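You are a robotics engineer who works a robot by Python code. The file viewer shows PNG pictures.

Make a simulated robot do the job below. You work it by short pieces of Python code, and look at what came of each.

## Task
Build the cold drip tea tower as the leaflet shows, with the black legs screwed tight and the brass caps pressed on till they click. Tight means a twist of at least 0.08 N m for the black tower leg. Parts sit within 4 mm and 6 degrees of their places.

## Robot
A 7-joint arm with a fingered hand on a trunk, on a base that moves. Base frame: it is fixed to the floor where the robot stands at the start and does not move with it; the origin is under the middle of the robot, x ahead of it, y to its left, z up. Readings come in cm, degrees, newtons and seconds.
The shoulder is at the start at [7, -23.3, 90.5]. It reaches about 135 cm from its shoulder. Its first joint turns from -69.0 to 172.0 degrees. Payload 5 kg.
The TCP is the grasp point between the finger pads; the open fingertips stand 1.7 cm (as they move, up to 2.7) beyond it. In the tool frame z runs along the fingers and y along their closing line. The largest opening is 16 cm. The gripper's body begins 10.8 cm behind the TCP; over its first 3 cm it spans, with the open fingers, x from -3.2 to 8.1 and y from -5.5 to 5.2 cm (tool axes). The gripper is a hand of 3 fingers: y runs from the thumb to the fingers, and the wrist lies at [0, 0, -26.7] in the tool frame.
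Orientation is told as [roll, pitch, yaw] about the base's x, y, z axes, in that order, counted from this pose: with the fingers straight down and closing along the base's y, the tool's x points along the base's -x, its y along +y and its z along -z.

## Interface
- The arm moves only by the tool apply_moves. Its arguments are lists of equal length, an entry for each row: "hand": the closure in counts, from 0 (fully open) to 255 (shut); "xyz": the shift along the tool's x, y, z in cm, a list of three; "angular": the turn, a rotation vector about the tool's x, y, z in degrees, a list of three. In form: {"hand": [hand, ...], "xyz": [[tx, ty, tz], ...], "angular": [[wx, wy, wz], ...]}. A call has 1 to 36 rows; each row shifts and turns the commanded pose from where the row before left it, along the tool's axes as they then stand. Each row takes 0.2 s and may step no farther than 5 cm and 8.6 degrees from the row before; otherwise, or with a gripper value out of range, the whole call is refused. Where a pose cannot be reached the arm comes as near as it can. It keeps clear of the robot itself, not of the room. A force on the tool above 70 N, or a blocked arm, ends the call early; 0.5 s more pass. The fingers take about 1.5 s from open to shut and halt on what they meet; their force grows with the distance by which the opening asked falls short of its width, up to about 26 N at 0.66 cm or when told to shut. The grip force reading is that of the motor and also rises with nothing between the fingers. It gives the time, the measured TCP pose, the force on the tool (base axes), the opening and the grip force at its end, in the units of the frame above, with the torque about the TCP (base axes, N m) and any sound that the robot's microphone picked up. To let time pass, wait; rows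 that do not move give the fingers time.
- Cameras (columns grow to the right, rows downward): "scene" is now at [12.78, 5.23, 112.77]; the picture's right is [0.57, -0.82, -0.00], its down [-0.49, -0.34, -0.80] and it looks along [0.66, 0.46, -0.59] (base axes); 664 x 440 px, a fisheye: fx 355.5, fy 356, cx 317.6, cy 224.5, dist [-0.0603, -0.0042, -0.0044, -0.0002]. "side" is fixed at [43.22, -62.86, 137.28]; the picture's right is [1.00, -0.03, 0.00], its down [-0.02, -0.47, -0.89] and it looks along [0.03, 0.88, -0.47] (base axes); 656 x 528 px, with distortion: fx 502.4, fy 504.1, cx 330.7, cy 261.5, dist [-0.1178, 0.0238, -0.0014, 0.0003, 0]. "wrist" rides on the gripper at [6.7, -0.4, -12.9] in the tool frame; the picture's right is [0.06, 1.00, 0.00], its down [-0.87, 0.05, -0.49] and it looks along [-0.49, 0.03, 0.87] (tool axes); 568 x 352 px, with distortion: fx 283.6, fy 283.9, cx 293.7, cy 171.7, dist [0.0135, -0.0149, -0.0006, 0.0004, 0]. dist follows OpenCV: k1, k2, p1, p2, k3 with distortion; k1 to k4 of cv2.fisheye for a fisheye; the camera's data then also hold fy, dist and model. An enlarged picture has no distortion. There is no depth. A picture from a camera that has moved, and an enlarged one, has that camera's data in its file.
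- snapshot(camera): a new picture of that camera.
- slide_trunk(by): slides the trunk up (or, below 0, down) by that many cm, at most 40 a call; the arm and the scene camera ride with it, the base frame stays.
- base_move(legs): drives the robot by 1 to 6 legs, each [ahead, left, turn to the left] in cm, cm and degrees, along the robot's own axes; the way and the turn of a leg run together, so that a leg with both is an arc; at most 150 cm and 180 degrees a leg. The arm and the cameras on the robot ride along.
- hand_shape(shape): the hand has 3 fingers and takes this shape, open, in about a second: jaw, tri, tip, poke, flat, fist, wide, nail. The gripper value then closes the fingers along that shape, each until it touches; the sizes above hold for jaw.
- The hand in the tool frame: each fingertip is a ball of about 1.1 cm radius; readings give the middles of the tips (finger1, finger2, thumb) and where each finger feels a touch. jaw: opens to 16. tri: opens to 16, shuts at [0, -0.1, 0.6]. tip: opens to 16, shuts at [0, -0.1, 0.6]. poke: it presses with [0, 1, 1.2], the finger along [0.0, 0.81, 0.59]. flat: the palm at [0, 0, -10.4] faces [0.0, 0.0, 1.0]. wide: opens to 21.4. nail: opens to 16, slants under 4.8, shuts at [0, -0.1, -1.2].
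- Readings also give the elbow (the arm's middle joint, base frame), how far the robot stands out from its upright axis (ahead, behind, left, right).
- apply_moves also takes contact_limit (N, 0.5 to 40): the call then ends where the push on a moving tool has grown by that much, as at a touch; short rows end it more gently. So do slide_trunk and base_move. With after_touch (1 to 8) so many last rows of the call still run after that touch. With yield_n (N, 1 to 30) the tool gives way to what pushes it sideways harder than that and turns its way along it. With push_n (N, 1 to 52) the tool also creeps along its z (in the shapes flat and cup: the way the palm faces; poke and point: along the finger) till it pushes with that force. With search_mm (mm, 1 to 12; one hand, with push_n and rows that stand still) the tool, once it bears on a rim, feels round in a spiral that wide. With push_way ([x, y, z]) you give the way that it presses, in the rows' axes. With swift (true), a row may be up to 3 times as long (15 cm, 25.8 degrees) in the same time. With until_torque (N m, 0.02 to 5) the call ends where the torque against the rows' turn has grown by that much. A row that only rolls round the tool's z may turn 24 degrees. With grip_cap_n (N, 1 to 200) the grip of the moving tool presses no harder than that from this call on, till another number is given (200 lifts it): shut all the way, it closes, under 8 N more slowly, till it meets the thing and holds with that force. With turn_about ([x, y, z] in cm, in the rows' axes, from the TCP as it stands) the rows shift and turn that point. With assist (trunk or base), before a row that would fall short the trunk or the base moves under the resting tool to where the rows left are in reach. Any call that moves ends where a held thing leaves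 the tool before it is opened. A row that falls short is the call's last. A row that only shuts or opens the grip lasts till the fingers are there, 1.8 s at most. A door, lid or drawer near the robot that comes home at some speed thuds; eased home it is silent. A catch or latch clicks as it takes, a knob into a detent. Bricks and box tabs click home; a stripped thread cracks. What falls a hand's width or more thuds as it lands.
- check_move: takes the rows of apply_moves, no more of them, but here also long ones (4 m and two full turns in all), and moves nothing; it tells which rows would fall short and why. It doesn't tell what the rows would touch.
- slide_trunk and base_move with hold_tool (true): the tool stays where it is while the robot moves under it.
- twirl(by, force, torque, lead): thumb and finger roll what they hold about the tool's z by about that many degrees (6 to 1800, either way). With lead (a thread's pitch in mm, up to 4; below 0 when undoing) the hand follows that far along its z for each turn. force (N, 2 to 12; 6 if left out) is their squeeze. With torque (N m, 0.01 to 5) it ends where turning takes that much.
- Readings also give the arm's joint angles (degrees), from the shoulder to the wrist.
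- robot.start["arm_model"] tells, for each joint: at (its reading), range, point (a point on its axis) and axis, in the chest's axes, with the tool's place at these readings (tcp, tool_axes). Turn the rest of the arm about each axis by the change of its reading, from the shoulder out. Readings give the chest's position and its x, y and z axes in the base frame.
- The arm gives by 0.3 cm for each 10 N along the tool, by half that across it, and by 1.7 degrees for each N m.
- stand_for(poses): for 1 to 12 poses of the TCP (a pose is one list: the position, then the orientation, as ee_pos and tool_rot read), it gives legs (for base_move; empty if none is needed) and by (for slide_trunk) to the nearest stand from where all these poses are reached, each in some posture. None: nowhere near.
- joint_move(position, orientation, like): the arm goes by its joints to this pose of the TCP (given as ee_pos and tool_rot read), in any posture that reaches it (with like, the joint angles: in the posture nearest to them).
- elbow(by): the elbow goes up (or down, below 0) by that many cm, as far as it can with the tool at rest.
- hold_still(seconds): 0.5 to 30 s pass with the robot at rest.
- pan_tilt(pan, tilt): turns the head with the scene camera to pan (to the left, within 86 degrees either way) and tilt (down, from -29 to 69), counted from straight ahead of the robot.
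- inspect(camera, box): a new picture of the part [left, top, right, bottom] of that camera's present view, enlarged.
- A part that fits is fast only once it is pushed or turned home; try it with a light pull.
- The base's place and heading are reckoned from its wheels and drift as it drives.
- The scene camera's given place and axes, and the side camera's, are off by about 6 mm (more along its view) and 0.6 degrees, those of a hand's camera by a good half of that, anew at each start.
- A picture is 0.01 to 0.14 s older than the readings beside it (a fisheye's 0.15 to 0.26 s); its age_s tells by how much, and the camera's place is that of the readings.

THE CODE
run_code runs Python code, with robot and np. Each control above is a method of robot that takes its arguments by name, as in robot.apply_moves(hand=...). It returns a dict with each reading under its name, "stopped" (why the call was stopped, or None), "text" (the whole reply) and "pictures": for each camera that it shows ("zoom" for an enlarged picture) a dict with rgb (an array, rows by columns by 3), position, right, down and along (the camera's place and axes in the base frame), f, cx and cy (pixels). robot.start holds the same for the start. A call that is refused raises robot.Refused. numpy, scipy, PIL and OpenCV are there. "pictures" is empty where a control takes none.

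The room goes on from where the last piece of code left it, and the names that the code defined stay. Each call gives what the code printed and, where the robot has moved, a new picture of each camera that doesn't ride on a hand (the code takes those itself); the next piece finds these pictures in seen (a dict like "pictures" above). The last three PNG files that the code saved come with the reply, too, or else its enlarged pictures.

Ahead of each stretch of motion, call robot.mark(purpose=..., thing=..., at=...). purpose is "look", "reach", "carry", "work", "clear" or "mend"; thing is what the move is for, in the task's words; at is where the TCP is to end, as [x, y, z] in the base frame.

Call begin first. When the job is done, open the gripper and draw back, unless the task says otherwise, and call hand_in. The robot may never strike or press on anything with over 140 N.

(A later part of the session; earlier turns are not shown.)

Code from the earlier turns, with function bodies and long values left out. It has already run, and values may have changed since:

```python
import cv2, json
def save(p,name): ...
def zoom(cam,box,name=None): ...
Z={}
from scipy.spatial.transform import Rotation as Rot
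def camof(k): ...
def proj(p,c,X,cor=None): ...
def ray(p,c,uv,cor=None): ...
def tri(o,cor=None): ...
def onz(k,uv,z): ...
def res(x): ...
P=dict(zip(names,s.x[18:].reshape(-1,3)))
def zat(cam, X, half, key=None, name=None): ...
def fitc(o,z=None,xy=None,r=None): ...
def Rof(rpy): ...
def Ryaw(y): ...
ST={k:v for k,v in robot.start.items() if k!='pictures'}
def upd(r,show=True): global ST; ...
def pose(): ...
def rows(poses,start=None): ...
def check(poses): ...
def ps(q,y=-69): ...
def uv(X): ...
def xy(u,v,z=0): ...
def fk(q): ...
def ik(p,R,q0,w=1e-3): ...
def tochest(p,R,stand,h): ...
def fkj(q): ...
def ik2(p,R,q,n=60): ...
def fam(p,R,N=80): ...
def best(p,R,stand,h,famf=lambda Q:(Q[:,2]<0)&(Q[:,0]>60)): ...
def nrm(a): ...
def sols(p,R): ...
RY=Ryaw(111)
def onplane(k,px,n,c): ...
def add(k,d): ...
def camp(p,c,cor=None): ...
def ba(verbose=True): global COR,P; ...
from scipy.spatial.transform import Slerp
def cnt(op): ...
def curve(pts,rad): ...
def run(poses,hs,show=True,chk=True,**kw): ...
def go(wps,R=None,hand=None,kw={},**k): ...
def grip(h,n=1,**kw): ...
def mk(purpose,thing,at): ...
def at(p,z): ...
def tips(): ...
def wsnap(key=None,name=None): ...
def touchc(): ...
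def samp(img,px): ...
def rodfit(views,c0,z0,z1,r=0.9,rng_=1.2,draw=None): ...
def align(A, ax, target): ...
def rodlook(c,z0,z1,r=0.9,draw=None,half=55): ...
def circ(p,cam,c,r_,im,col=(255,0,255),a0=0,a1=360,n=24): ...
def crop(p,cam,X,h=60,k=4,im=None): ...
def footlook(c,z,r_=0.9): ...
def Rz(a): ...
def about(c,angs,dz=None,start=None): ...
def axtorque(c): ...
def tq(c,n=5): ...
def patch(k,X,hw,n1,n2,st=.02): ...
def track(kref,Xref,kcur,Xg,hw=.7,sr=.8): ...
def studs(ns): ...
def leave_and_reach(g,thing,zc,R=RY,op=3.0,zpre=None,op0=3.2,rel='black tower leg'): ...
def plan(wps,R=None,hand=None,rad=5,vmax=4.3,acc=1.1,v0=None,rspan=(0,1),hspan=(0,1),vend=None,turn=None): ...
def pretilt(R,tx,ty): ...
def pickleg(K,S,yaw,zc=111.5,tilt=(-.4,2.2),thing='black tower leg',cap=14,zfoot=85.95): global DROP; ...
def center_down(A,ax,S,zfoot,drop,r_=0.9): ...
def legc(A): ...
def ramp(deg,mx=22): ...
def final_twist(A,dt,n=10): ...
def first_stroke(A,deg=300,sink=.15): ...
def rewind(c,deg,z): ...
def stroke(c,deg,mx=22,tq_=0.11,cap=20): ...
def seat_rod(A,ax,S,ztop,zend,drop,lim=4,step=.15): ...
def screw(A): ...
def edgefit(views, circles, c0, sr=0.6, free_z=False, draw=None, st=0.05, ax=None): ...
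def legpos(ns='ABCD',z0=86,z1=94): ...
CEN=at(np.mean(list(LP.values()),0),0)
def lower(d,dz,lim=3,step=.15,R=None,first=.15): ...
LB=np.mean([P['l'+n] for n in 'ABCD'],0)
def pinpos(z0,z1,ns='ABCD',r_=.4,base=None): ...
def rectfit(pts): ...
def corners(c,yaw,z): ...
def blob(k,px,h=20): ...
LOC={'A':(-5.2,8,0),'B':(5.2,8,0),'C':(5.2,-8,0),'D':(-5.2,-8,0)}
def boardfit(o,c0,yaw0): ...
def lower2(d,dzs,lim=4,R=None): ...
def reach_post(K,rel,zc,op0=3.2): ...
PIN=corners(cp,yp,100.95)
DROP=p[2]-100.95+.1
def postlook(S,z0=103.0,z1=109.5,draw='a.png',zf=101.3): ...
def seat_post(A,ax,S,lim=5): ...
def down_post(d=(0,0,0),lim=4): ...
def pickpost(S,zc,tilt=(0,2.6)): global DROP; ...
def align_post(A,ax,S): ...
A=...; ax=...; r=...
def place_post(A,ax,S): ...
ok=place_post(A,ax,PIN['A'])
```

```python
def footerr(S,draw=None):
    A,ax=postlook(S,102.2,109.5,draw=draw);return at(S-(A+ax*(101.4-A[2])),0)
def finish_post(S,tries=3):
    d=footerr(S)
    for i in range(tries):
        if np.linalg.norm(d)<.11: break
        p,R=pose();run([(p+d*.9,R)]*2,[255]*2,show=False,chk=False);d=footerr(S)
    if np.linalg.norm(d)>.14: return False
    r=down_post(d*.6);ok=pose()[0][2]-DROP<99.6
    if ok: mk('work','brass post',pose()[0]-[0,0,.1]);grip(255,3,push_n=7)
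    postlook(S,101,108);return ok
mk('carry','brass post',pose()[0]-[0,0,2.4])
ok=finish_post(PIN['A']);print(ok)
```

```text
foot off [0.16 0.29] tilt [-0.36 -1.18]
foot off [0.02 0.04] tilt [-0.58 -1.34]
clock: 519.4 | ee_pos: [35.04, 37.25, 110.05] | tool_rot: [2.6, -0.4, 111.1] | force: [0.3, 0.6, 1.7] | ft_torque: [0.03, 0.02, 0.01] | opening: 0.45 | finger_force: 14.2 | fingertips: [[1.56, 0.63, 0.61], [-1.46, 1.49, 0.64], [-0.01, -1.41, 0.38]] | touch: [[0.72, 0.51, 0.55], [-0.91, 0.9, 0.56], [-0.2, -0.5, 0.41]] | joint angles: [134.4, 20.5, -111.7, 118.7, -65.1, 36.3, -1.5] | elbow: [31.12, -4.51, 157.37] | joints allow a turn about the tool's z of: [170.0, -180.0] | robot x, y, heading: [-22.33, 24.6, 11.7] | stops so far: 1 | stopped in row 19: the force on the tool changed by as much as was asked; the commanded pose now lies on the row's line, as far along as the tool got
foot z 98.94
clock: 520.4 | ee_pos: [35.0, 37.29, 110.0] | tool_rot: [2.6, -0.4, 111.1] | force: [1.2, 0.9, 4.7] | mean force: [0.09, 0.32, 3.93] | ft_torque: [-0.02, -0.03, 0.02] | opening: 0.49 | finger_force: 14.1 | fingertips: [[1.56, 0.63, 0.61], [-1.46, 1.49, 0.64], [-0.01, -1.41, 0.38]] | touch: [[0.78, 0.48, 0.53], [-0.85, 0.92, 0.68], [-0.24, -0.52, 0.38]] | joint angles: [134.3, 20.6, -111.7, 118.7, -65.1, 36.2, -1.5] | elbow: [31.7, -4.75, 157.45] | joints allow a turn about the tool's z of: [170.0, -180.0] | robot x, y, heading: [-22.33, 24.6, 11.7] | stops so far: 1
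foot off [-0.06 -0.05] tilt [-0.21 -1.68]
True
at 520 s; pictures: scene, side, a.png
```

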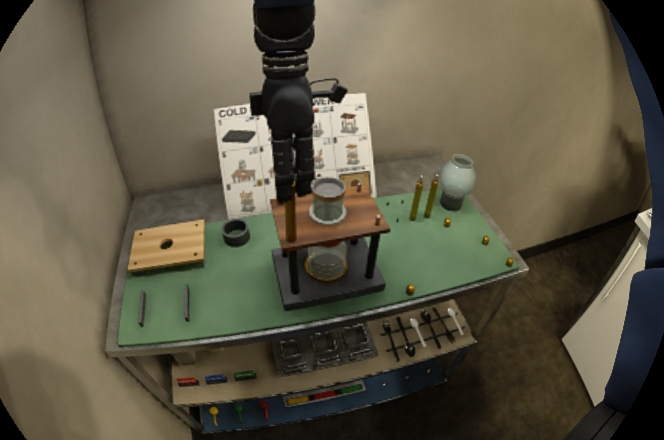

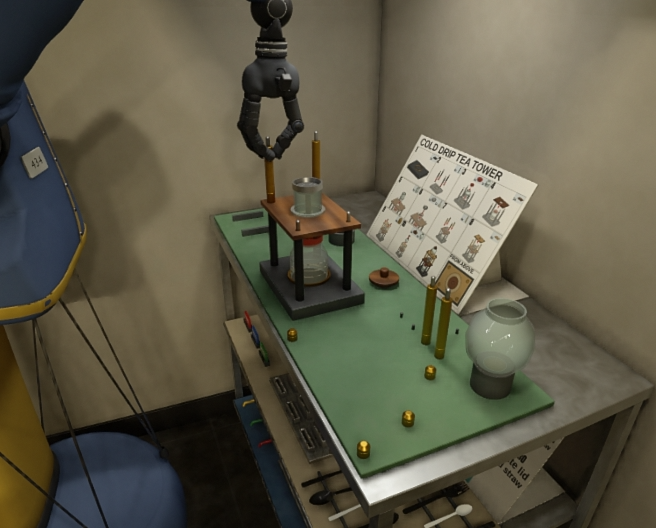

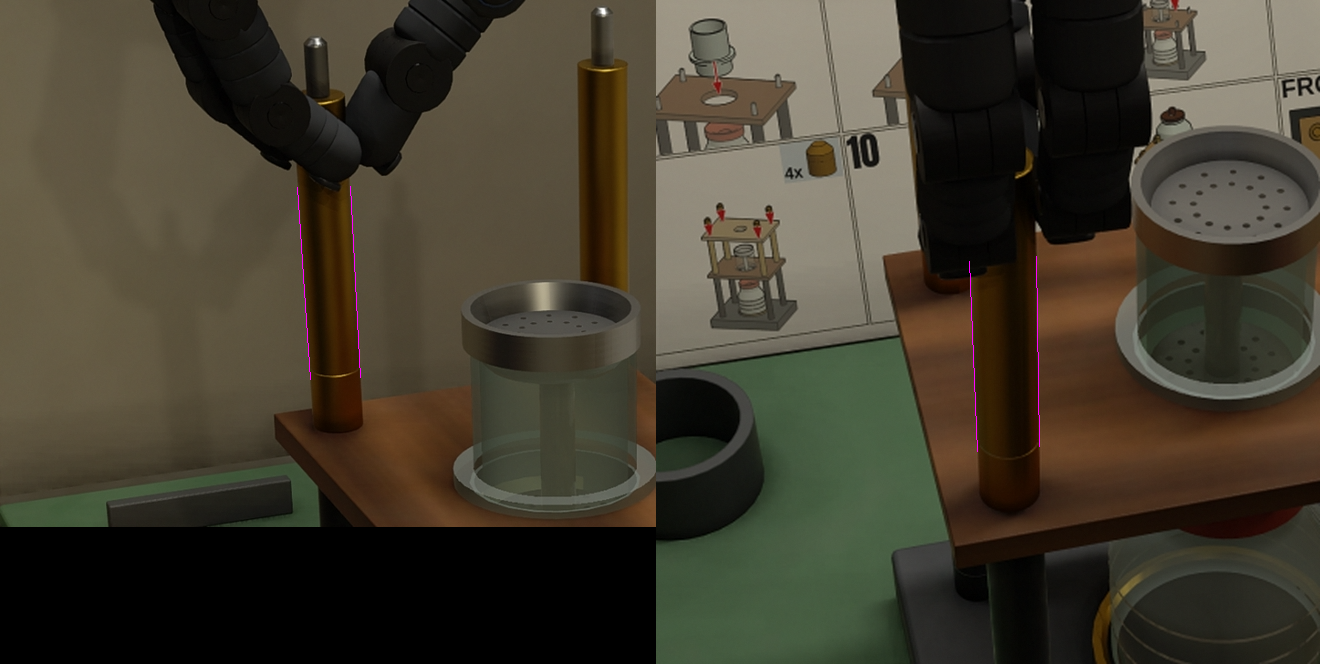

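```python
r=reach_post(P['G3'],'brass post',118.5)
for n in 'AB': postlook(PIN[n],103.2,110.5,draw='b.png' if n=='A' else None)
if not r['stopped']:
    r=pickpost(PIN['C'],116.5)
    A,ax=postlook(PIN['C'],102.6,110)
```

```text
clock: 527.2 | ee_pos: [64.32, 11.69, 92.2] | tool_rot: [0.5, 0.1, 111.2] | force: [-0.4, -0.1, 0.3] | ft_torque: [0.05, 0.02, 0.03] | opening: 3.11 | finger_force: 0.1 | fingertips: [[1.48, 2.67, 0.62], [-1.51, 2.62, 0.61], [-0.03, -2.85, 0.47]] | joint angles: [120.1, 36.7, -129.6, 95.9, -67.6, 21.4, -44.3] | elbow: [36.49, -18.8, 142.48] | joints allow a turn about the tool's z of: [220.0, -130.0] | robot x, y, heading: [-22.34, 24.6, 11.7] | stops so far: 1
foot off [-0.05  0.01] tilt [-0.01  0.12]
foot off [0.02 0.03] tilt [-0.12 -0.16]
clock: 528.9 | ee_pos: [64.31, 11.69, 92.22] | tool_rot: [0.3, 0.1, 111.1] | force: [-0.3, 0.3, 0.6] | mean force: [0.18, -0.17, 0.08] | ft_torque: [0.03, 0.02, -0.01] | opening: 0.59 | finger_force: 13.4 | fingertips: [[1.41, 1.42, 0.65], [-1.48, 1.5, 0.56], [0.02, -1.19, 0.35]] | touch: [[0.72, 1.14, 0.52], [-0.8, 1.1, 0.64], [-0.04, -0.19, 0.48]] | joint angles: [120.1, 36.7, -129.6, 95.9, -67.6, 21.3, -44.2] | elbow: [36.55, -18.79, 142.15] | joints allow a turn about the tool's z of: [220.0, -130.0] | robot x, y, heading: [-22.33, 24.6, 11.7] | stops so far: 1
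clock: 532.5 | ee_pos: [50.91, 26.89, 113.07] | tool_rot: [2.3, -0.1, 111.0] | force: [-0.2, 0.6, -0.9] | ft_torque: [-0.04, -0.01, 0.03] | opening: 0.59 | finger_force: 13.7 | fingertips: [[1.41, 1.42, 0.65], [-1.48, 1.5, 0.56], [0.02, -1.19, 0.35]] | touch: [[0.83, 1.13, 0.52], [-0.86, 1.04, 0.63], [-0.03, -0.14, 0.53]] | joint angles: [136.3, 25.9, -123.3, 104.3, -71.3, 38.8, -27.2] | elbow: [30.17, -10.26, 157.24] | joints allow a turn about the tool's z of: [200.0, -150.0] | robot x, y, heading: [-22.34, 24.6, 11.8] | stops so far: 1
foot off [0.46 0.06] tilt [-1.57 -0.8 ]
at 533 s; pictures: scene, side, b.png, a.png
```

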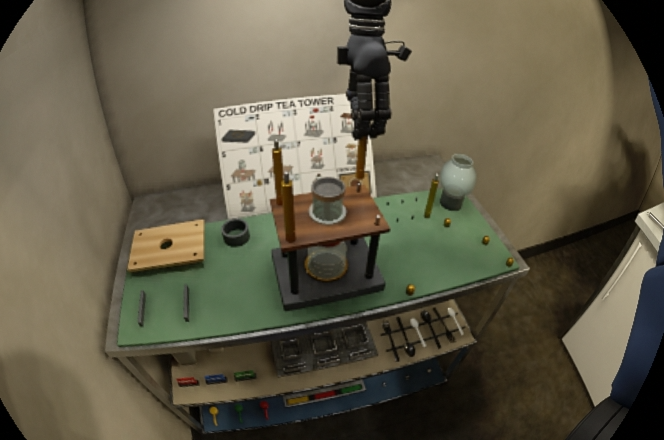

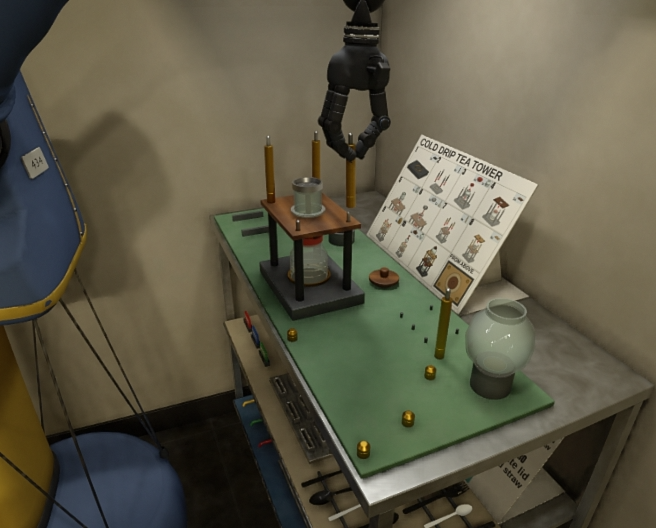

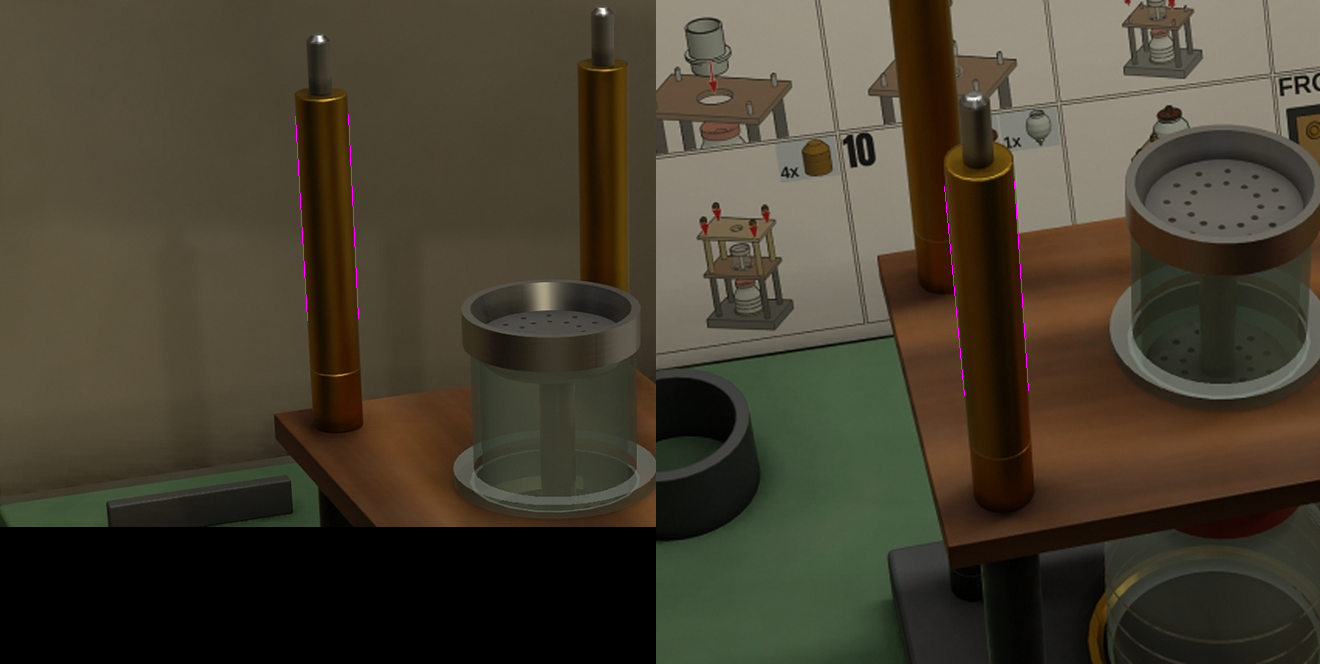

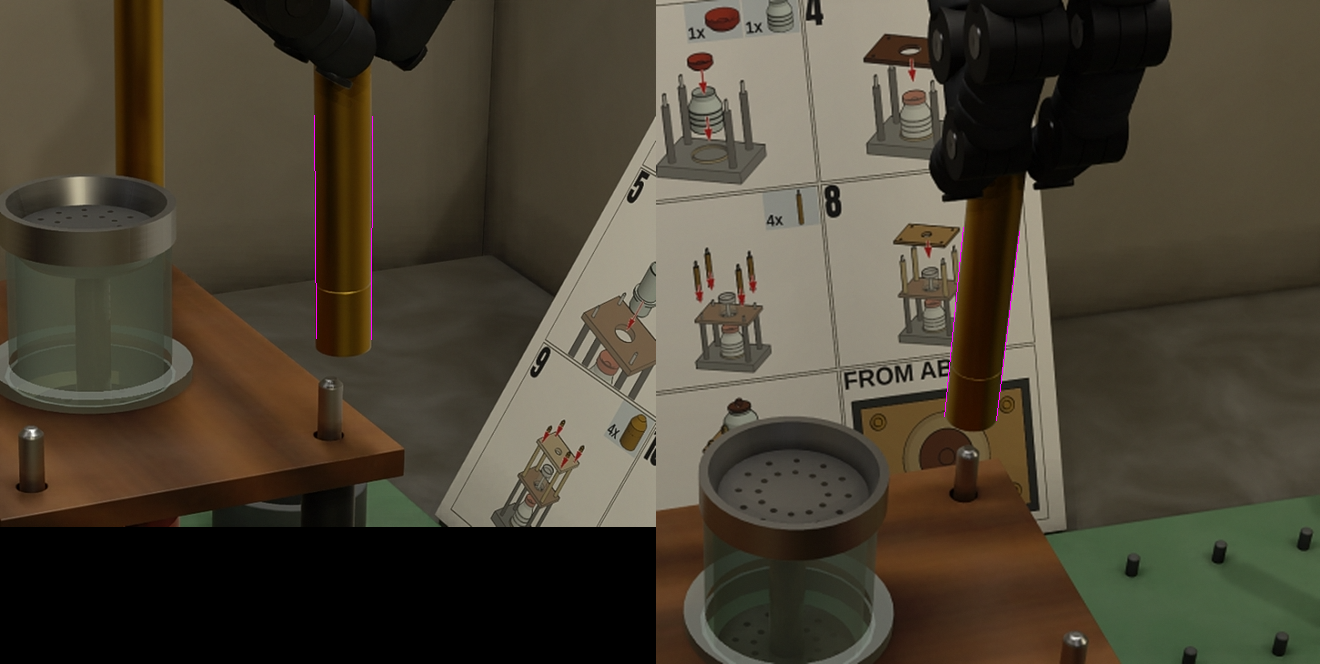

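```python
mk('carry','brass post',pose()[0]-[0,0,3.1])
align_post(A,ax,PIN['C']);ok=finish_post(PIN['C']);print(ok)
```

```text
clock: 533.3 | ee_pos: [51.06, 26.89, 112.42] | tool_rot: [4.4, 0.0, 110.9] | force: [0.4, -0.9, -1.0] | ft_torque: [0.01, -0.02, -0.04] | opening: 0.59 | finger_force: 14.0 | fingertips: [[1.41, 1.42, 0.65], [-1.48, 1.5, 0.56], [0.02, -1.19, 0.35]] | touch: [[0.75, 1.09, 0.48], [-0.8, 1.1, 0.68], [-0.01, -0.2, 0.56]] | joint angles: [135.6, 25.0, -123.7, 103.3, -72.0, 40.3, -28.0] | elbow: [30.86, -9.49, 156.57] | joints allow a turn about the tool's z of: [200.0, -150.0] | robot x, y, heading: [-22.34, 24.6, 11.7] | stops so far: 1
foot off [-0.01 -0.11] tilt [0.24 0.12]
clock: 537.6 | ee_pos: [51.12, 27.03, 109.92] | tool_rot: [4.4, 0.0, 111.0] | force: [0.4, -1.1, -1.3] | ft_torque: [-0.02, -0.01, 0.0] | opening: 0.59 | finger_force: 13.9 | fingertips: [[1.41, 1.42, 0.65], [-1.48, 1.5, 0.56], [0.02, -1.19, 0.35]] | touch: [[0.81, 1.12, 0.51], [-0.82, 1.08, 0.62], [0.02, -0.2, 0.5]] | joint angles: [133.8, 25.4, -123.5, 104.3, -71.1, 38.2, -26.8] | elbow: [32.06, -9.7, 155.46] | joints allow a turn about the tool's z of: [200.0, -150.0] | robot x, y, heading: [-22.33, 24.6, 11.7] | stops so far: 1 | stopped in row 19: the force on the tool changed by as much as was asked; the commanded pose now lies on the row's line, as far along as the tool got
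foot z 99.06
clock: 538.3 | ee_pos: [50.99, 27.12, 109.88] | tool_rot: [4.3, 0.0, 111.0] | force: [0.0, -0.4, 7.0] | mean force: [0.36, -0.52, 4.65] | ft_torque: [-0.02, 0.03, -0.01] | opening: 0.6 | finger_force: 14.4 | fingertips: [[1.43, 1.33, 0.52], [-1.48, 1.5, 0.56], [0.02, -1.19, 0.35]] | touch: [[0.76, 1.07, 0.57], [-0.87, 1.09, 0.47], [-0.03, -0.16, 0.5]] | joint angles: [133.6, 25.4, -123.4, 104.3, -71.1, 38.0, -26.8] | elbow: [31.85, -9.57, 155.25] | joints allow a turn about the tool's z of: [200.0, -150.0] | robot x, y, heading: [-22.33, 24.6, 11.7] | stops so far: 1
foot off [0.   0.05] tilt [-0.23  0.24]
True
at 538 s; pictures: scene, side, a.png
```

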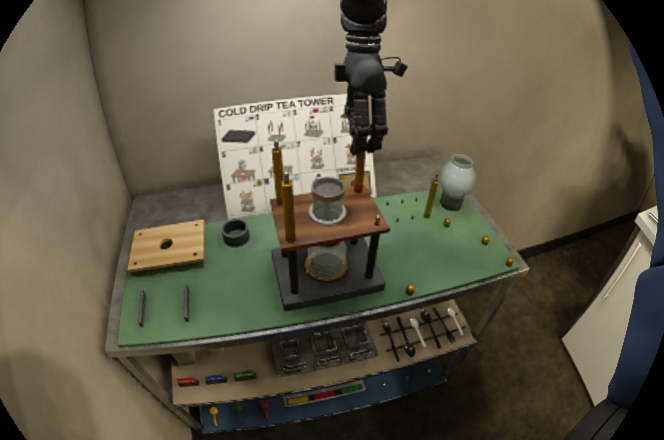

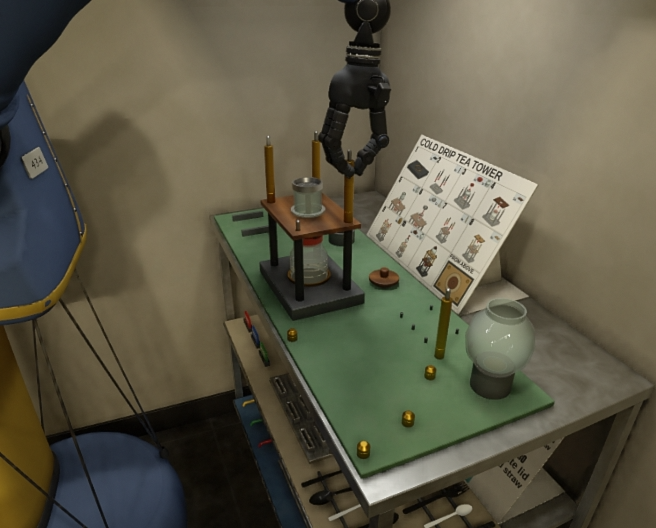

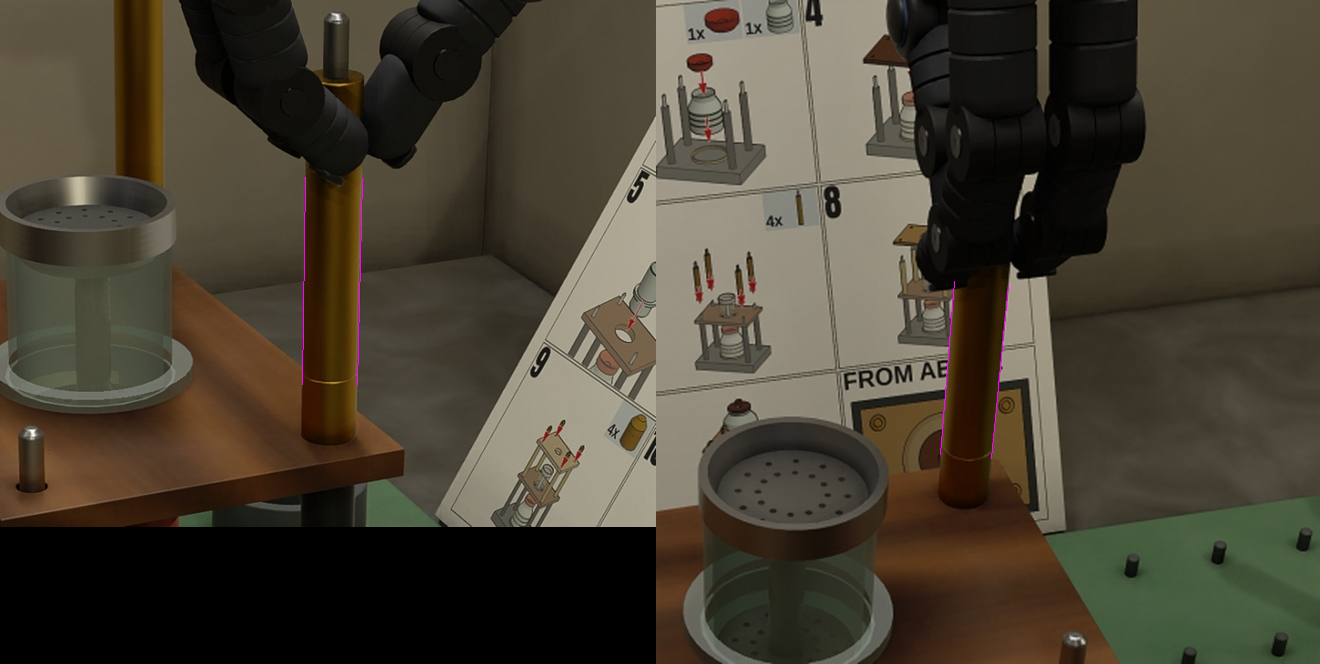

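```python
r=reach_post(P['G4'],'brass post',118)
if not r['stopped']:
    r=pickpost(PIN['D'],117,tilt=(0,3.0))
    A,ax=postlook(PIN['D'],102.6,110)
```

```text
clock: 544.2 | ee_pos: [65.95, 7.3, 92.24] | tool_rot: [0.0, 0.1, 110.8] | force: [-0.3, 0.4, 0.3] | ft_torque: [-0.03, -0.01, -0.01] | opening: 3.08 | finger_force: 0.1 | fingertips: [[1.55, 2.62, 0.65], [-1.57, 2.59, 0.58], [-0.05, -2.75, 0.54]] | joint angles: [120.7, 39.1, -131.1, 93.9, -68.0, 21.4, -48.4] | elbow: [35.53, -21.08, 141.56] | joints allow a turn about the tool's z of: [220.0, -120.0] | robot x, y, heading: [-22.34, 24.6, 11.7] | stops so far: 1
clock: 546.3 | ee_pos: [65.94, 7.33, 92.24] | tool_rot: [0.0, 0.1, 110.8] | force: [-0.1, 1.1, 0.6] | mean force: [-0.07, -0.06, 0.24] | ft_torque: [-0.01, 0.03, -0.04] | opening: 0.54 | finger_force: 11.9 | fingertips: [[1.52, 0.77, 0.48], [-1.57, 1.3, 0.57], [0.01, -1.46, 0.45]] | touch: [[0.78, 0.61, 0.46], [-0.95, 0.82, 0.63], [-0.09, -0.59, 0.49]] | joint angles: [120.7, 39.1, -131.1, 93.9, -68.0, 21.5, -48.4] | elbow: [35.53, -21.08, 141.56] | joints allow a turn about the tool's z of: [220.0, -120.0] | robot x, y, heading: [-22.34, 24.6, 11.7] | stops so far: 1
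clock: 550.2 | ee_pos: [40.88, 22.92, 112.94] | tool_rot: [2.6, -0.1, 110.7] | force: [0.4, -0.1, -1.2] | ft_torque: [0.0, 0.02, -0.01] | opening: 0.48 | finger_force: 14.3 | fingertips: [[1.53, 0.76, 0.63], [-1.57, 1.3, 0.57], [0.01, -1.46, 0.45]] | touch: [[0.73, 0.48, 0.56], [-0.98, 0.81, 0.6], [-0.14, -0.63, 0.48]] | joint angles: [140.5, 32.6, -120.2, 119.4, -70.5, 38.2, -17.5] | elbow: [27.02, -17.09, 157.32] | joints allow a turn about the tool's z of: [190.0, -160.0] | robot x, y, heading: [-22.34, 24.6, 11.7] | stops so far: 1
foot off [0.16 0.19] tilt [-0.91 -0.39]
at 550 s; pictures: scene, side, a.png
```

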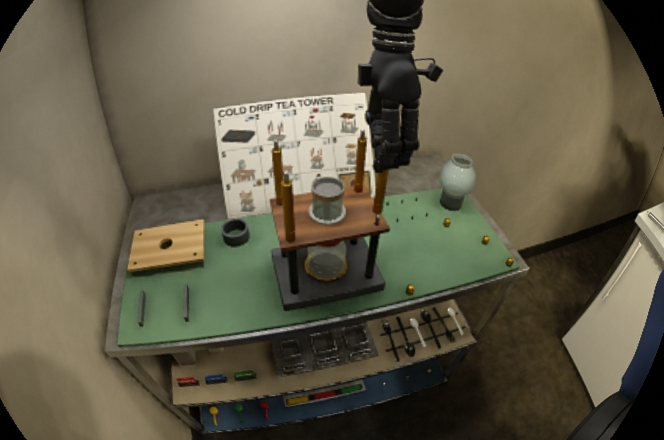

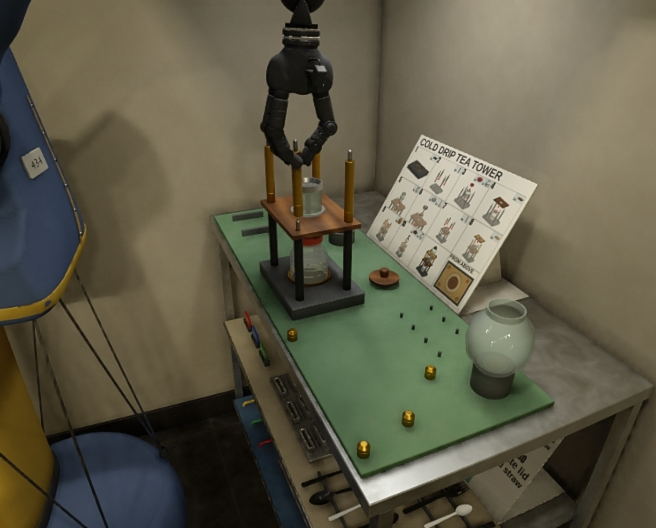

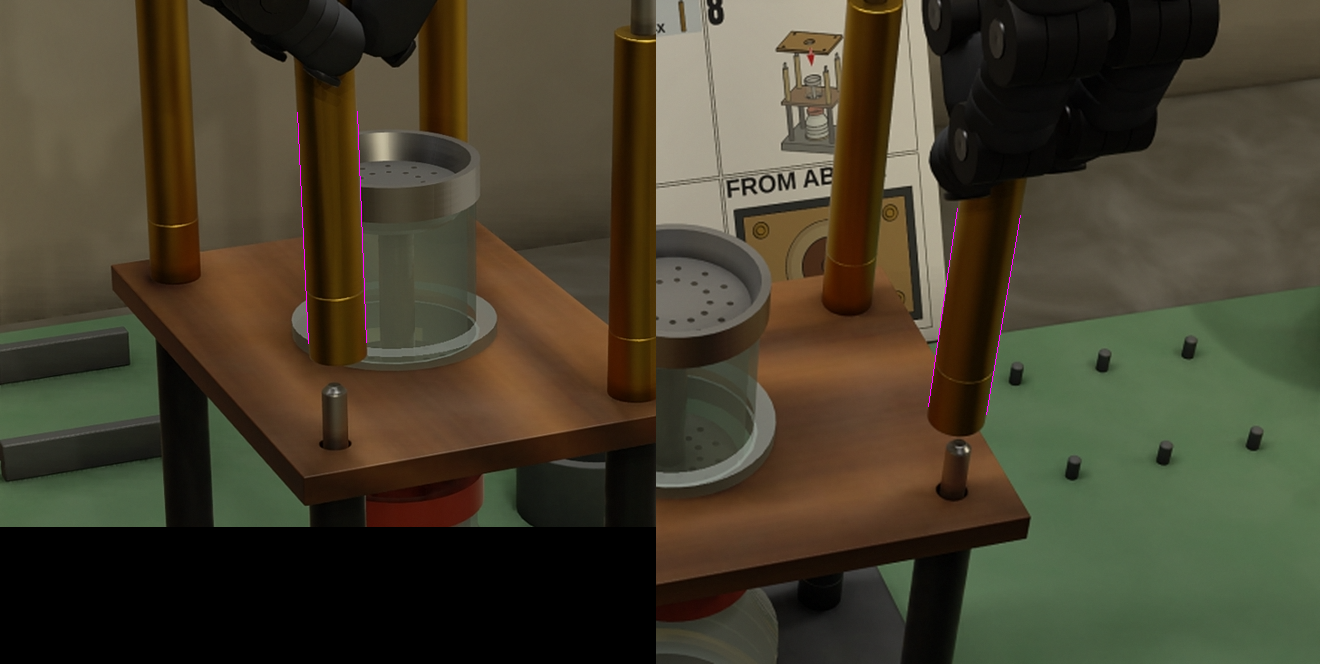

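```python
mk('carry','brass post',pose()[0]-[0,0,3.0])
align_post(A,ax,PIN['D']);ok=finish_post(PIN['D']);print(ok)
```

```text
clock: 551.0 | ee_pos: [41.07, 22.73, 112.35] | tool_rot: [3.8, 0.0, 110.9] | force: [-1.0, 0.5, -1.4] | ft_torque: [-0.01, 0.02, -0.02] | opening: 0.48 | finger_force: 14.3 | fingertips: [[1.53, 0.76, 0.63], [-1.57, 1.3, 0.57], [0.01, -1.46, 0.45]] | touch: [[0.76, 0.48, 0.64], [-0.91, 0.74, 0.64], [-0.14, -0.65, 0.45]] | joint angles: [139.9, 32.3, -120.6, 118.9, -70.8, 38.8, -18.1] | elbow: [27.66, -16.51, 157.12] | joints allow a turn about the tool's z of: [190.0, -160.0] | robot x, y, heading: [-22.34, 24.6, 11.7] | stops so far: 1
foot off [0.02 0.05] tilt [ 0.24 -0.26]
clock: 555.1 | ee_pos: [41.14, 22.81, 110.0] | tool_rot: [3.8, 0.0, 110.8] | force: [0.6, 0.4, -2.8] | ft_torque: [0.05, -0.02, -0.02] | opening: 0.51 | finger_force: 13.8 | fingertips: [[1.53, 0.76, 0.63], [-1.57, 1.3, 0.57], [0.01, -1.32, 0.43]] | touch: [[0.64, 0.56, 0.59], [-0.87, 0.81, 0.58], [-0.08, -0.68, 0.4]] | joint angles: [137.9, 32.6, -120.5, 119.9, -70.0, 36.4, -17.0] | elbow: [28.63, -16.47, 155.76] | joints allow a turn about the tool's z of: [190.0, -160.0] | robot x, y, heading: [-22.33, 24.6, 11.7] | stops so far: 1 | stopped in row 18: the force on the tool changed by as much as was asked; the commanded pose now lies on the row's line, as far along as the tool got
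foot z 99.12
clock: 555.9 | ee_pos: [41.12, 22.79, 109.88] | tool_rot: [3.8, 0.0, 110.8] | force: [-0.7, 0.3, 6.3] | mean force: [-0.25, 0.6, 4.47] | ft_torque: [0.01, 0.04, -0.04] | opening: 0.57 | finger_force: 14.1 | fingertips: [[1.53, 0.76, 0.63], [-1.57, 1.3, 0.57], [0.01, -1.32, 0.43]] | touch: [[0.71, 0.55, 0.57], [-0.88, 0.8, 0.6], [-0.06, -0.51, 0.41]] | joint angles: [137.8, 32.6, -120.5, 119.9, -70.0, 36.3, -17.0] | elbow: [28.75, -16.58, 155.78] | joints allow a turn about the tool's z of: [190.0, -160.0] | robot x, y, heading: [-22.33, 24.6, 11.7] | stops so far: 1
foot off [-0.04 -0.03] tilt [0.49 0.08]
True
at 556 s; pictures: scene, side, a.png
```

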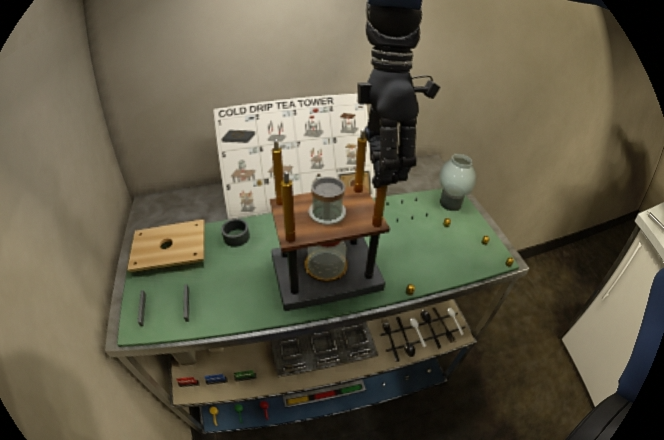

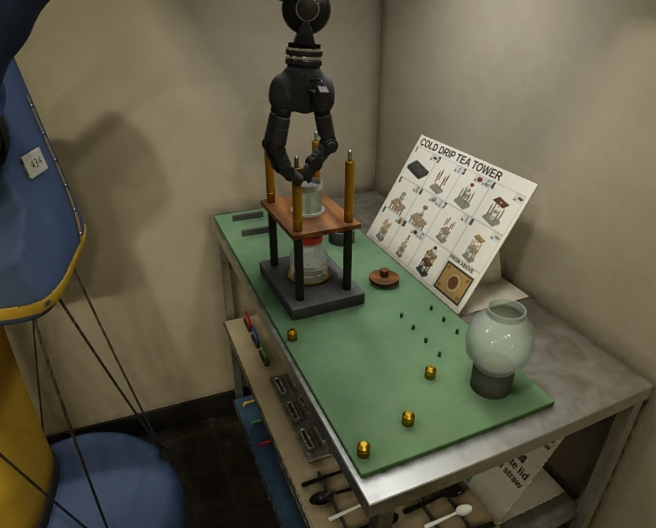

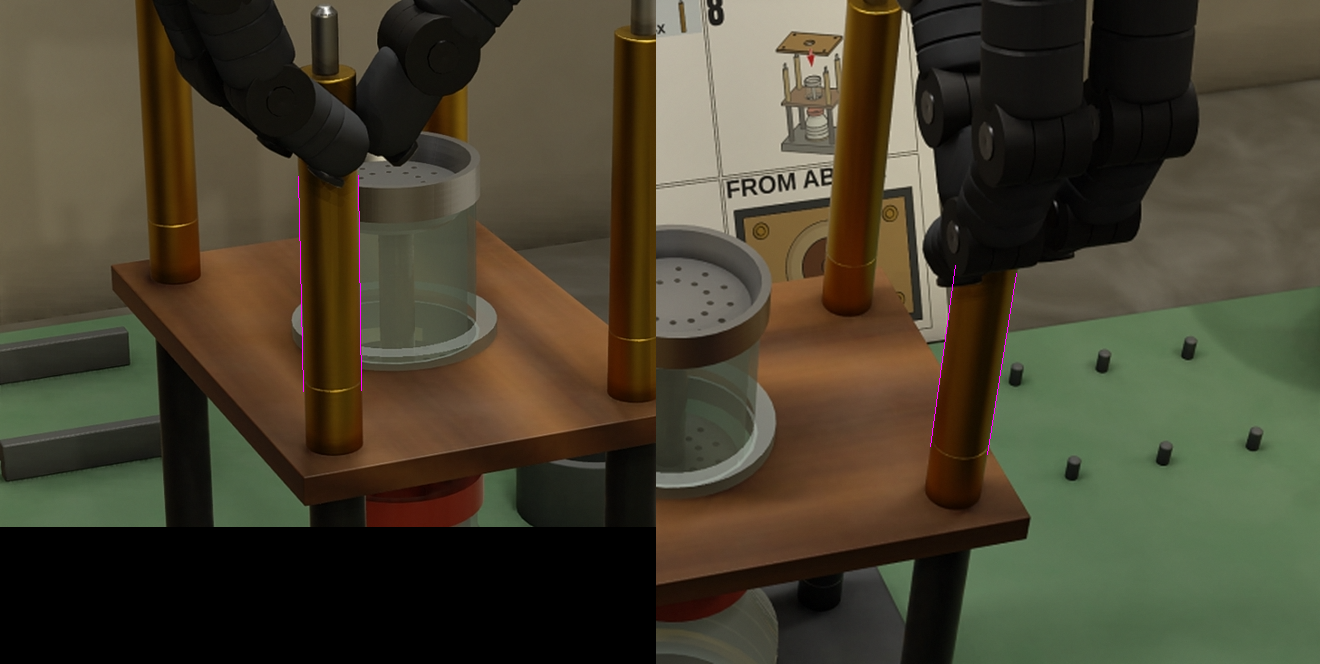

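```python
def segd(a,b_,x): t=np.clip((x-a)@(b_-a)/((b_-a)@(b_-a)),0,1);return np.linalg.norm(a+t*(b_-a)-x)
def armclear(pts):
    A_=np.array(ST['chest axes']);J=fkj(np.array(ST['joint angles']))[2]@A_+ST['chest position']
    return [round(min(segd(J[i],J[i+1],np.array(x)) for i in(2,3,4)),1) for x in pts]
g=at(LB,84.35)
p,Rc=pose();mk('clear','brass post',at(p,118))
run([(p,Rc)]*2,[cnt(3.2)]*2,show=False)
mk('reach','light wooden board',g)
r=go([at(p,119),at(g,119),at(g,88.5)],RY,cnt(15.7),rad=[3,14],rspan=(.05,.6),hspan=(.3,.75))
print('arm axis to post tops',armclear([at(PIN[n],113.2) for n in 'ABCD']))
wsnap('wR','a.png');print({n:proj(Z['wR'],'wrist',P[n]) for n in('lA','lB')},[uv(t-LB) for t in tips()])
```

```text
clock: 564.1 | ee_pos: [42.75, 72.21, 88.03] | tool_rot: [-0.2, 0.1, 111.0] | force: [0.0, 0.9, 0.7] | ft_torque: [0.01, 0.01, 0.02] | opening: 15.67 | finger_force: 0.0 | fingertips: [[1.53, 8.83, 0.59], [-1.57, 8.98, 0.54], [-0.07, -8.99, 0.47]] | joint angles: [113.7, -16.3, -120.2, 75.6, -58.9, 30.4, -4.8] | elbow: [33.74, 31.48, 140.36] | joints allow a turn about the tool's z of: [190.0, -80.0] | robot x, y, heading: [-22.33, 24.6, 11.7] | stops so far: 1
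arm axis to post tops [np.float64(22.3), np.float64(22.2), np.float64(30.7), np.float64(27.7)]
{'lA': array([354.53, 234.79]), 'lB': array([215.72, 228.05])} [array([-9.1 , -1.42,  3.16]), array([-9.25,  1.68,  3.2 ]), array([8.72, 0.18, 3.34])]
at 564 s; pictures: scene, side, a.png
```

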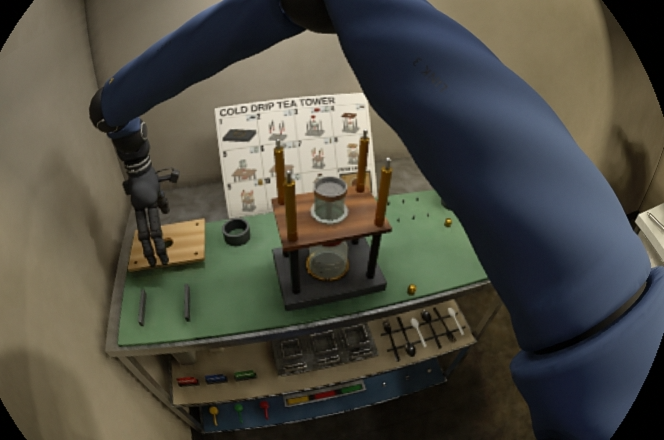

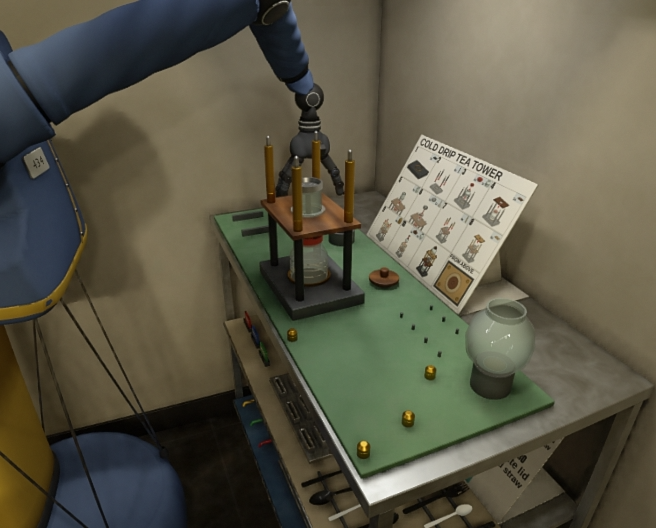

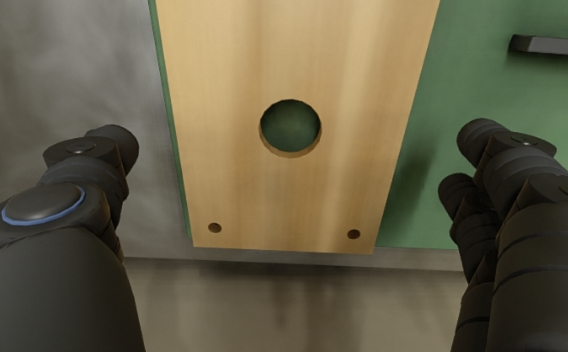

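```python
tops=pinpos(111.5,112.7,base={'s'+n:PIN[n] for n in 'ABCD'});ct,yt,e=rectfit(tops);print(ct,yt,e)
g=at(LB,84.28)
mk('reach','light wooden board',g)
r=go([at(g,86.5),g],RY,rad=1,vmax=1.6,kw=dict(contact_limit=6))
if not r['stopped']:
    r=grip(255,3,grip_cap_n=20);print([uv(t-LB) for t in tips()],ST['touch'])
    p,R=pose();off=R.T@(LB-p)
    if all(isinstance(t,(list,tuple,np.ndarray)) for t in ST['touch']) and ST['finger_force']>15:
        Q=Rz(yt-21.0)@R;tg=at(ct,115.0)-Q@off
        mk('carry','light wooden board',tg)
        r=go([at(p,119),at(tg,119),tg],Q,rad=[12,3],vmax=3.5,acc=.7)
        zat('side',at(CEN,114.5),66,'dT','a.png');zat('scene',at(CEN,114.5),68,'sT','b.png');wsnap('wR','c.png')
```

```text
A [ 34.57  37.68 112.1 ] [-0.03  0.01]
B [ 44.22  41.58 112.1 ] [-0.02 -0.02]
C [ 50.34  26.78 112.1 ] [ 0.06 -0.01]
D [ 40.65  22.82 112.1 ] [-0.   -0.04]
[42.45 32.22  0.  ] 22.29638481948983 0.04769075191414629
clock: 566.0 | ee_pos: [43.13, 72.22, 84.4] | tool_rot: [-0.2, 0.1, 111.0] | force: [0.2, -0.4, 0.2] | ft_torque: [0.01, 0.0, -0.02] | opening: 15.67 | finger_force: 0.0 | fingertips: [[1.53, 8.83, 0.59], [-1.57, 8.98, 0.54], [-0.07, -8.99, 0.47]] | joint angles: [109.3, -16.0, -119.2, 74.1, -61.1, 26.6, -6.8] | elbow: [35.21, 31.78, 136.33] | joints allow a turn about the tool's z of: [190.0, -100.0] | robot x, y, heading: [-22.33, 24.6, 11.7] | stops so far: 1
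clock: 567.7 | ee_pos: [43.02, 72.23, 84.4] | tool_rot: [0.2, -0.2, 111.1] | force: [0.2, -1.8, 1.6] | mean force: [-0.41, -0.08, 0.1] | ft_torque: [0.03, -0.08, 0.01] | opening: 13.51 | finger_force: 20.0 | fingertips: [[1.48, 7.61, 0.72], [-1.49, 7.63, 0.63], [-0.06, -7.95, 0.59]] | touch: [[1.54, 6.8, 0.69], [-1.45, 6.91, 0.7], [-0.04, -7.14, 0.52]] | joint angles: [109.3, -16.0, -119.2, 74.0, -61.0, 26.9, -7.0] | elbow: [35.21, 31.78, 136.33] | joints allow a turn about the tool's z of: [190.0, -100.0] | robot x, y, heading: [-22.34, 24.6, 11.7] | stops so far: 1
[array([-7.62, -1.46, -0.55]), array([-7.65,  1.51, -0.45]), array([ 7.94,  0.11, -0.47])] [[1.54, 6.8, 0.69], [-1.45, 6.91, 0.7], [-0.04, -7.14, 0.52]]
clock: 573.8 | ee_pos: [42.53, 32.22, 115.29] | tool_rot: [0.3, 0.1, 112.6] | force: [-0.2, -0.3, -1.8] | ft_torque: [0.02, 0.04, -0.01] | opening: 13.39 | finger_force: 19.4 | fingertips: [[1.48, 7.61, 0.72], [-1.49, 7.63, 0.63], [-0.06, -7.95, 0.59]] | touch: [[1.48, 6.82, 0.74], [-1.53, 6.81, 0.72], [0.06, -7.16, 0.47]] | joint angles: [138.9, 24.1, -116.6, 112.6, -69.3, 38.9, -15.7] | elbow: [28.41, -8.79, 159.41] | joints allow a turn about the tool's z of: [190.0, -160.0] | robot x, y, heading: [-22.33, 24.6, 11.7] | stops so far: 1
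at 574 s; pictures: scene, side, a.png, b.png, c.png
```

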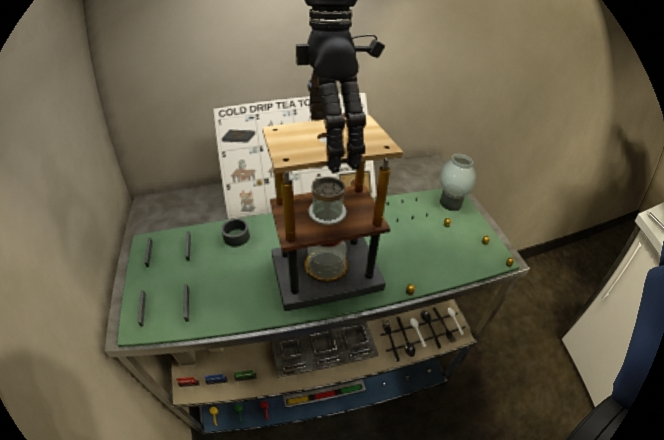

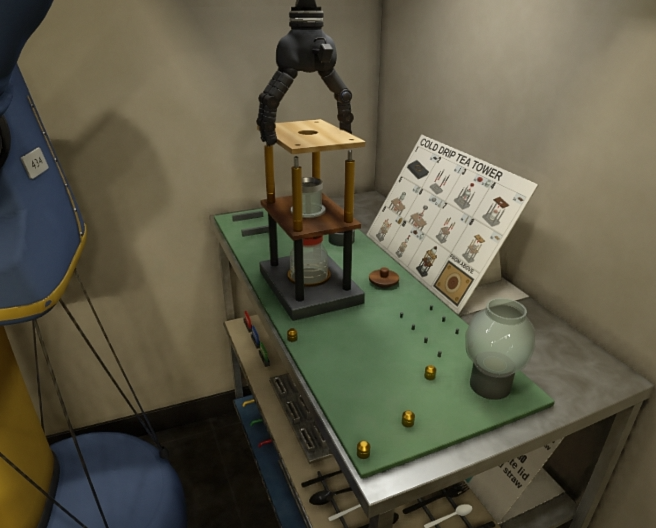

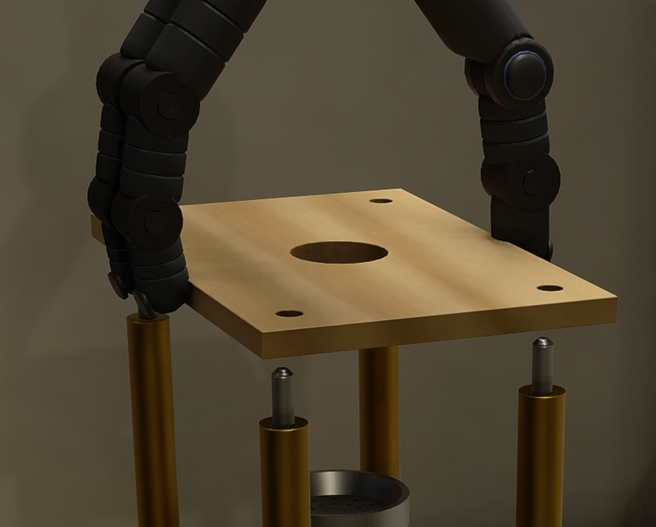

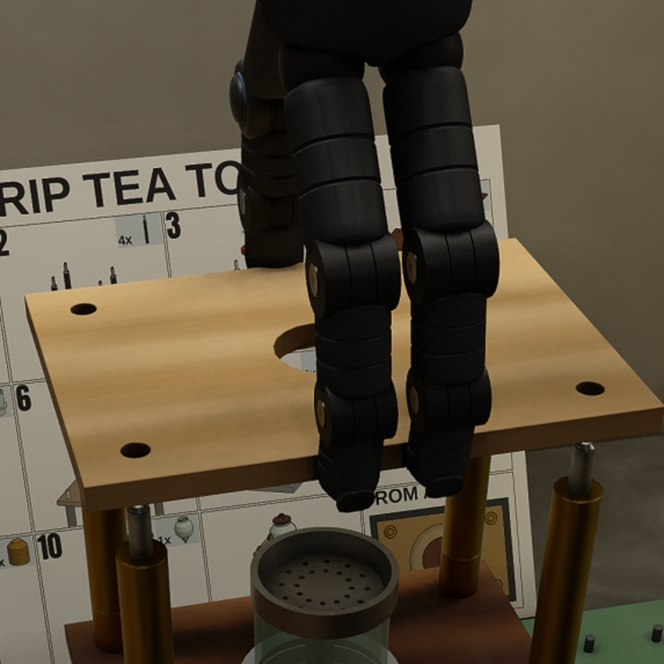

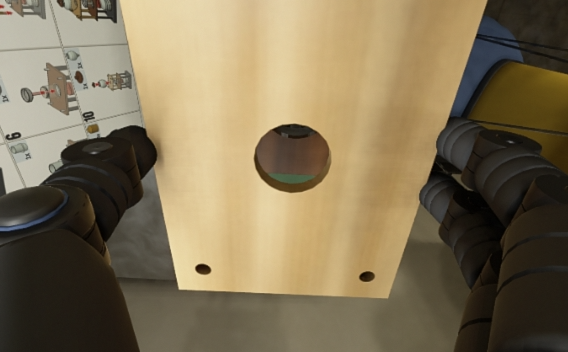

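```python
o={'dT':{'B':(381,201),'C':(550,288),'D':(289,313)},'sT':{'A':(135,450),'B':(83,309),'D':(590,388)}}
def blob(k,px,h=20):
    im=Z[k]['rgb'].astype(float)[...,0];x,y=int(px[0]),int(px[1]);a=im[y-h:y+h+1,x-h:x+h+1];th=(im[y,x]+np.percentile(a,70))/2
    n,lab,st,cen=cv2.connectedComponentsWithStats((a<th).astype(np.uint8));j=lab[h,h]
    return cen[j]+[x-h,y-h]
o={k:{n:blob(k,px) for n,px in o[k].items()} for k in o};print(o)
bc,bR=boardfit(o,at(ct,115),yt);print(bc-ct)
for n in 'AB': print(n,onz('wR',blob('wR',{'A':(367,276),'B':(203,269)}[n],10),(bc+bR@LOC[n])[2])-(bc+bR@LOC[n]))
print('pin D top',tri({'dT':(282,370),'sT':(584,445)}))
```

```text
{'dT': {'B': array([380.6 , 200.48]), 'C': array([549.57, 287.7 ]), 'D': array([289.14, 313.31])}, 'sT': {'A': array([135.11, 449.97]), 'B': array([ 83.17, 308.84]), 'D': array([589.89, 388.22])}}
board [ 42.65  32.31 115.17   0.17   0.41  22.78] res [-0.3  0.8 -0.4 -0.3 -0.2  0.7  0.3 -0.3  0.1 -0.4 -0.6 -0.5]
[  0.21   0.09 115.17]
A [-0.    0.16  0.  ]
B [-0.02  0.13  0.  ]
pin D top [ 40.63  22.84 113.14]
at 574 s; pictures: none, as the robot has not moved
```

```python
p,R=pose();z0=p[2];dR=Rz(yt)@bR.T;q=at(ct,bc[2])+dR@(p-bc)
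mk('carry','light wooden board',q-[0,0,3])
r=lower2(q-p,[.2,.45,.7,.85,1.0,1.15,1.3,1.45,1.65,1.9,2.2,2.5,2.7,2.85,3.0,3.15,3.3,3.45],lim=5,R=dR@R);print('sank',z0-pose()[0][2])
zat('side',at(CEN,112),66,'dT','a.png');zat('scene',at(CEN,112),68,'sT','b.png')
```

```text
clock: 577.9 | ee_pos: [42.3, 32.27, 112.31] | tool_rot: [-0.2, 0.2, 112.2] | force: [0.8, -1.0, -1.2] | ft_torque: [0.02, -0.05, -0.01] | opening: 13.36 | finger_force: 19.8 | fingertips: [[1.48, 7.61, 0.72], [-1.49, 7.63, 0.63], [-0.01, -8.13, 0.54]] | touch: [[1.49, 6.81, 0.72], [-1.45, 6.77, 0.71], [-0.02, -7.26, 0.47]] | joint angles: [136.7, 24.6, -116.3, 114.6, -68.3, 35.5, -13.3] | elbow: [29.96, -9.11, 157.87] | joints allow a turn about the tool's z of: [180.0, -170.0] | robot x, y, heading: [-22.33, 24.6, 11.7] | stops so far: 1 | stopped in row 18: the force on the tool changed by as much as was asked; the commanded pose now lies on the row's line, as far along as the tool got
sank 2.980000000000004
at 578 s; pictures: scene, side, a.png, b.png
```

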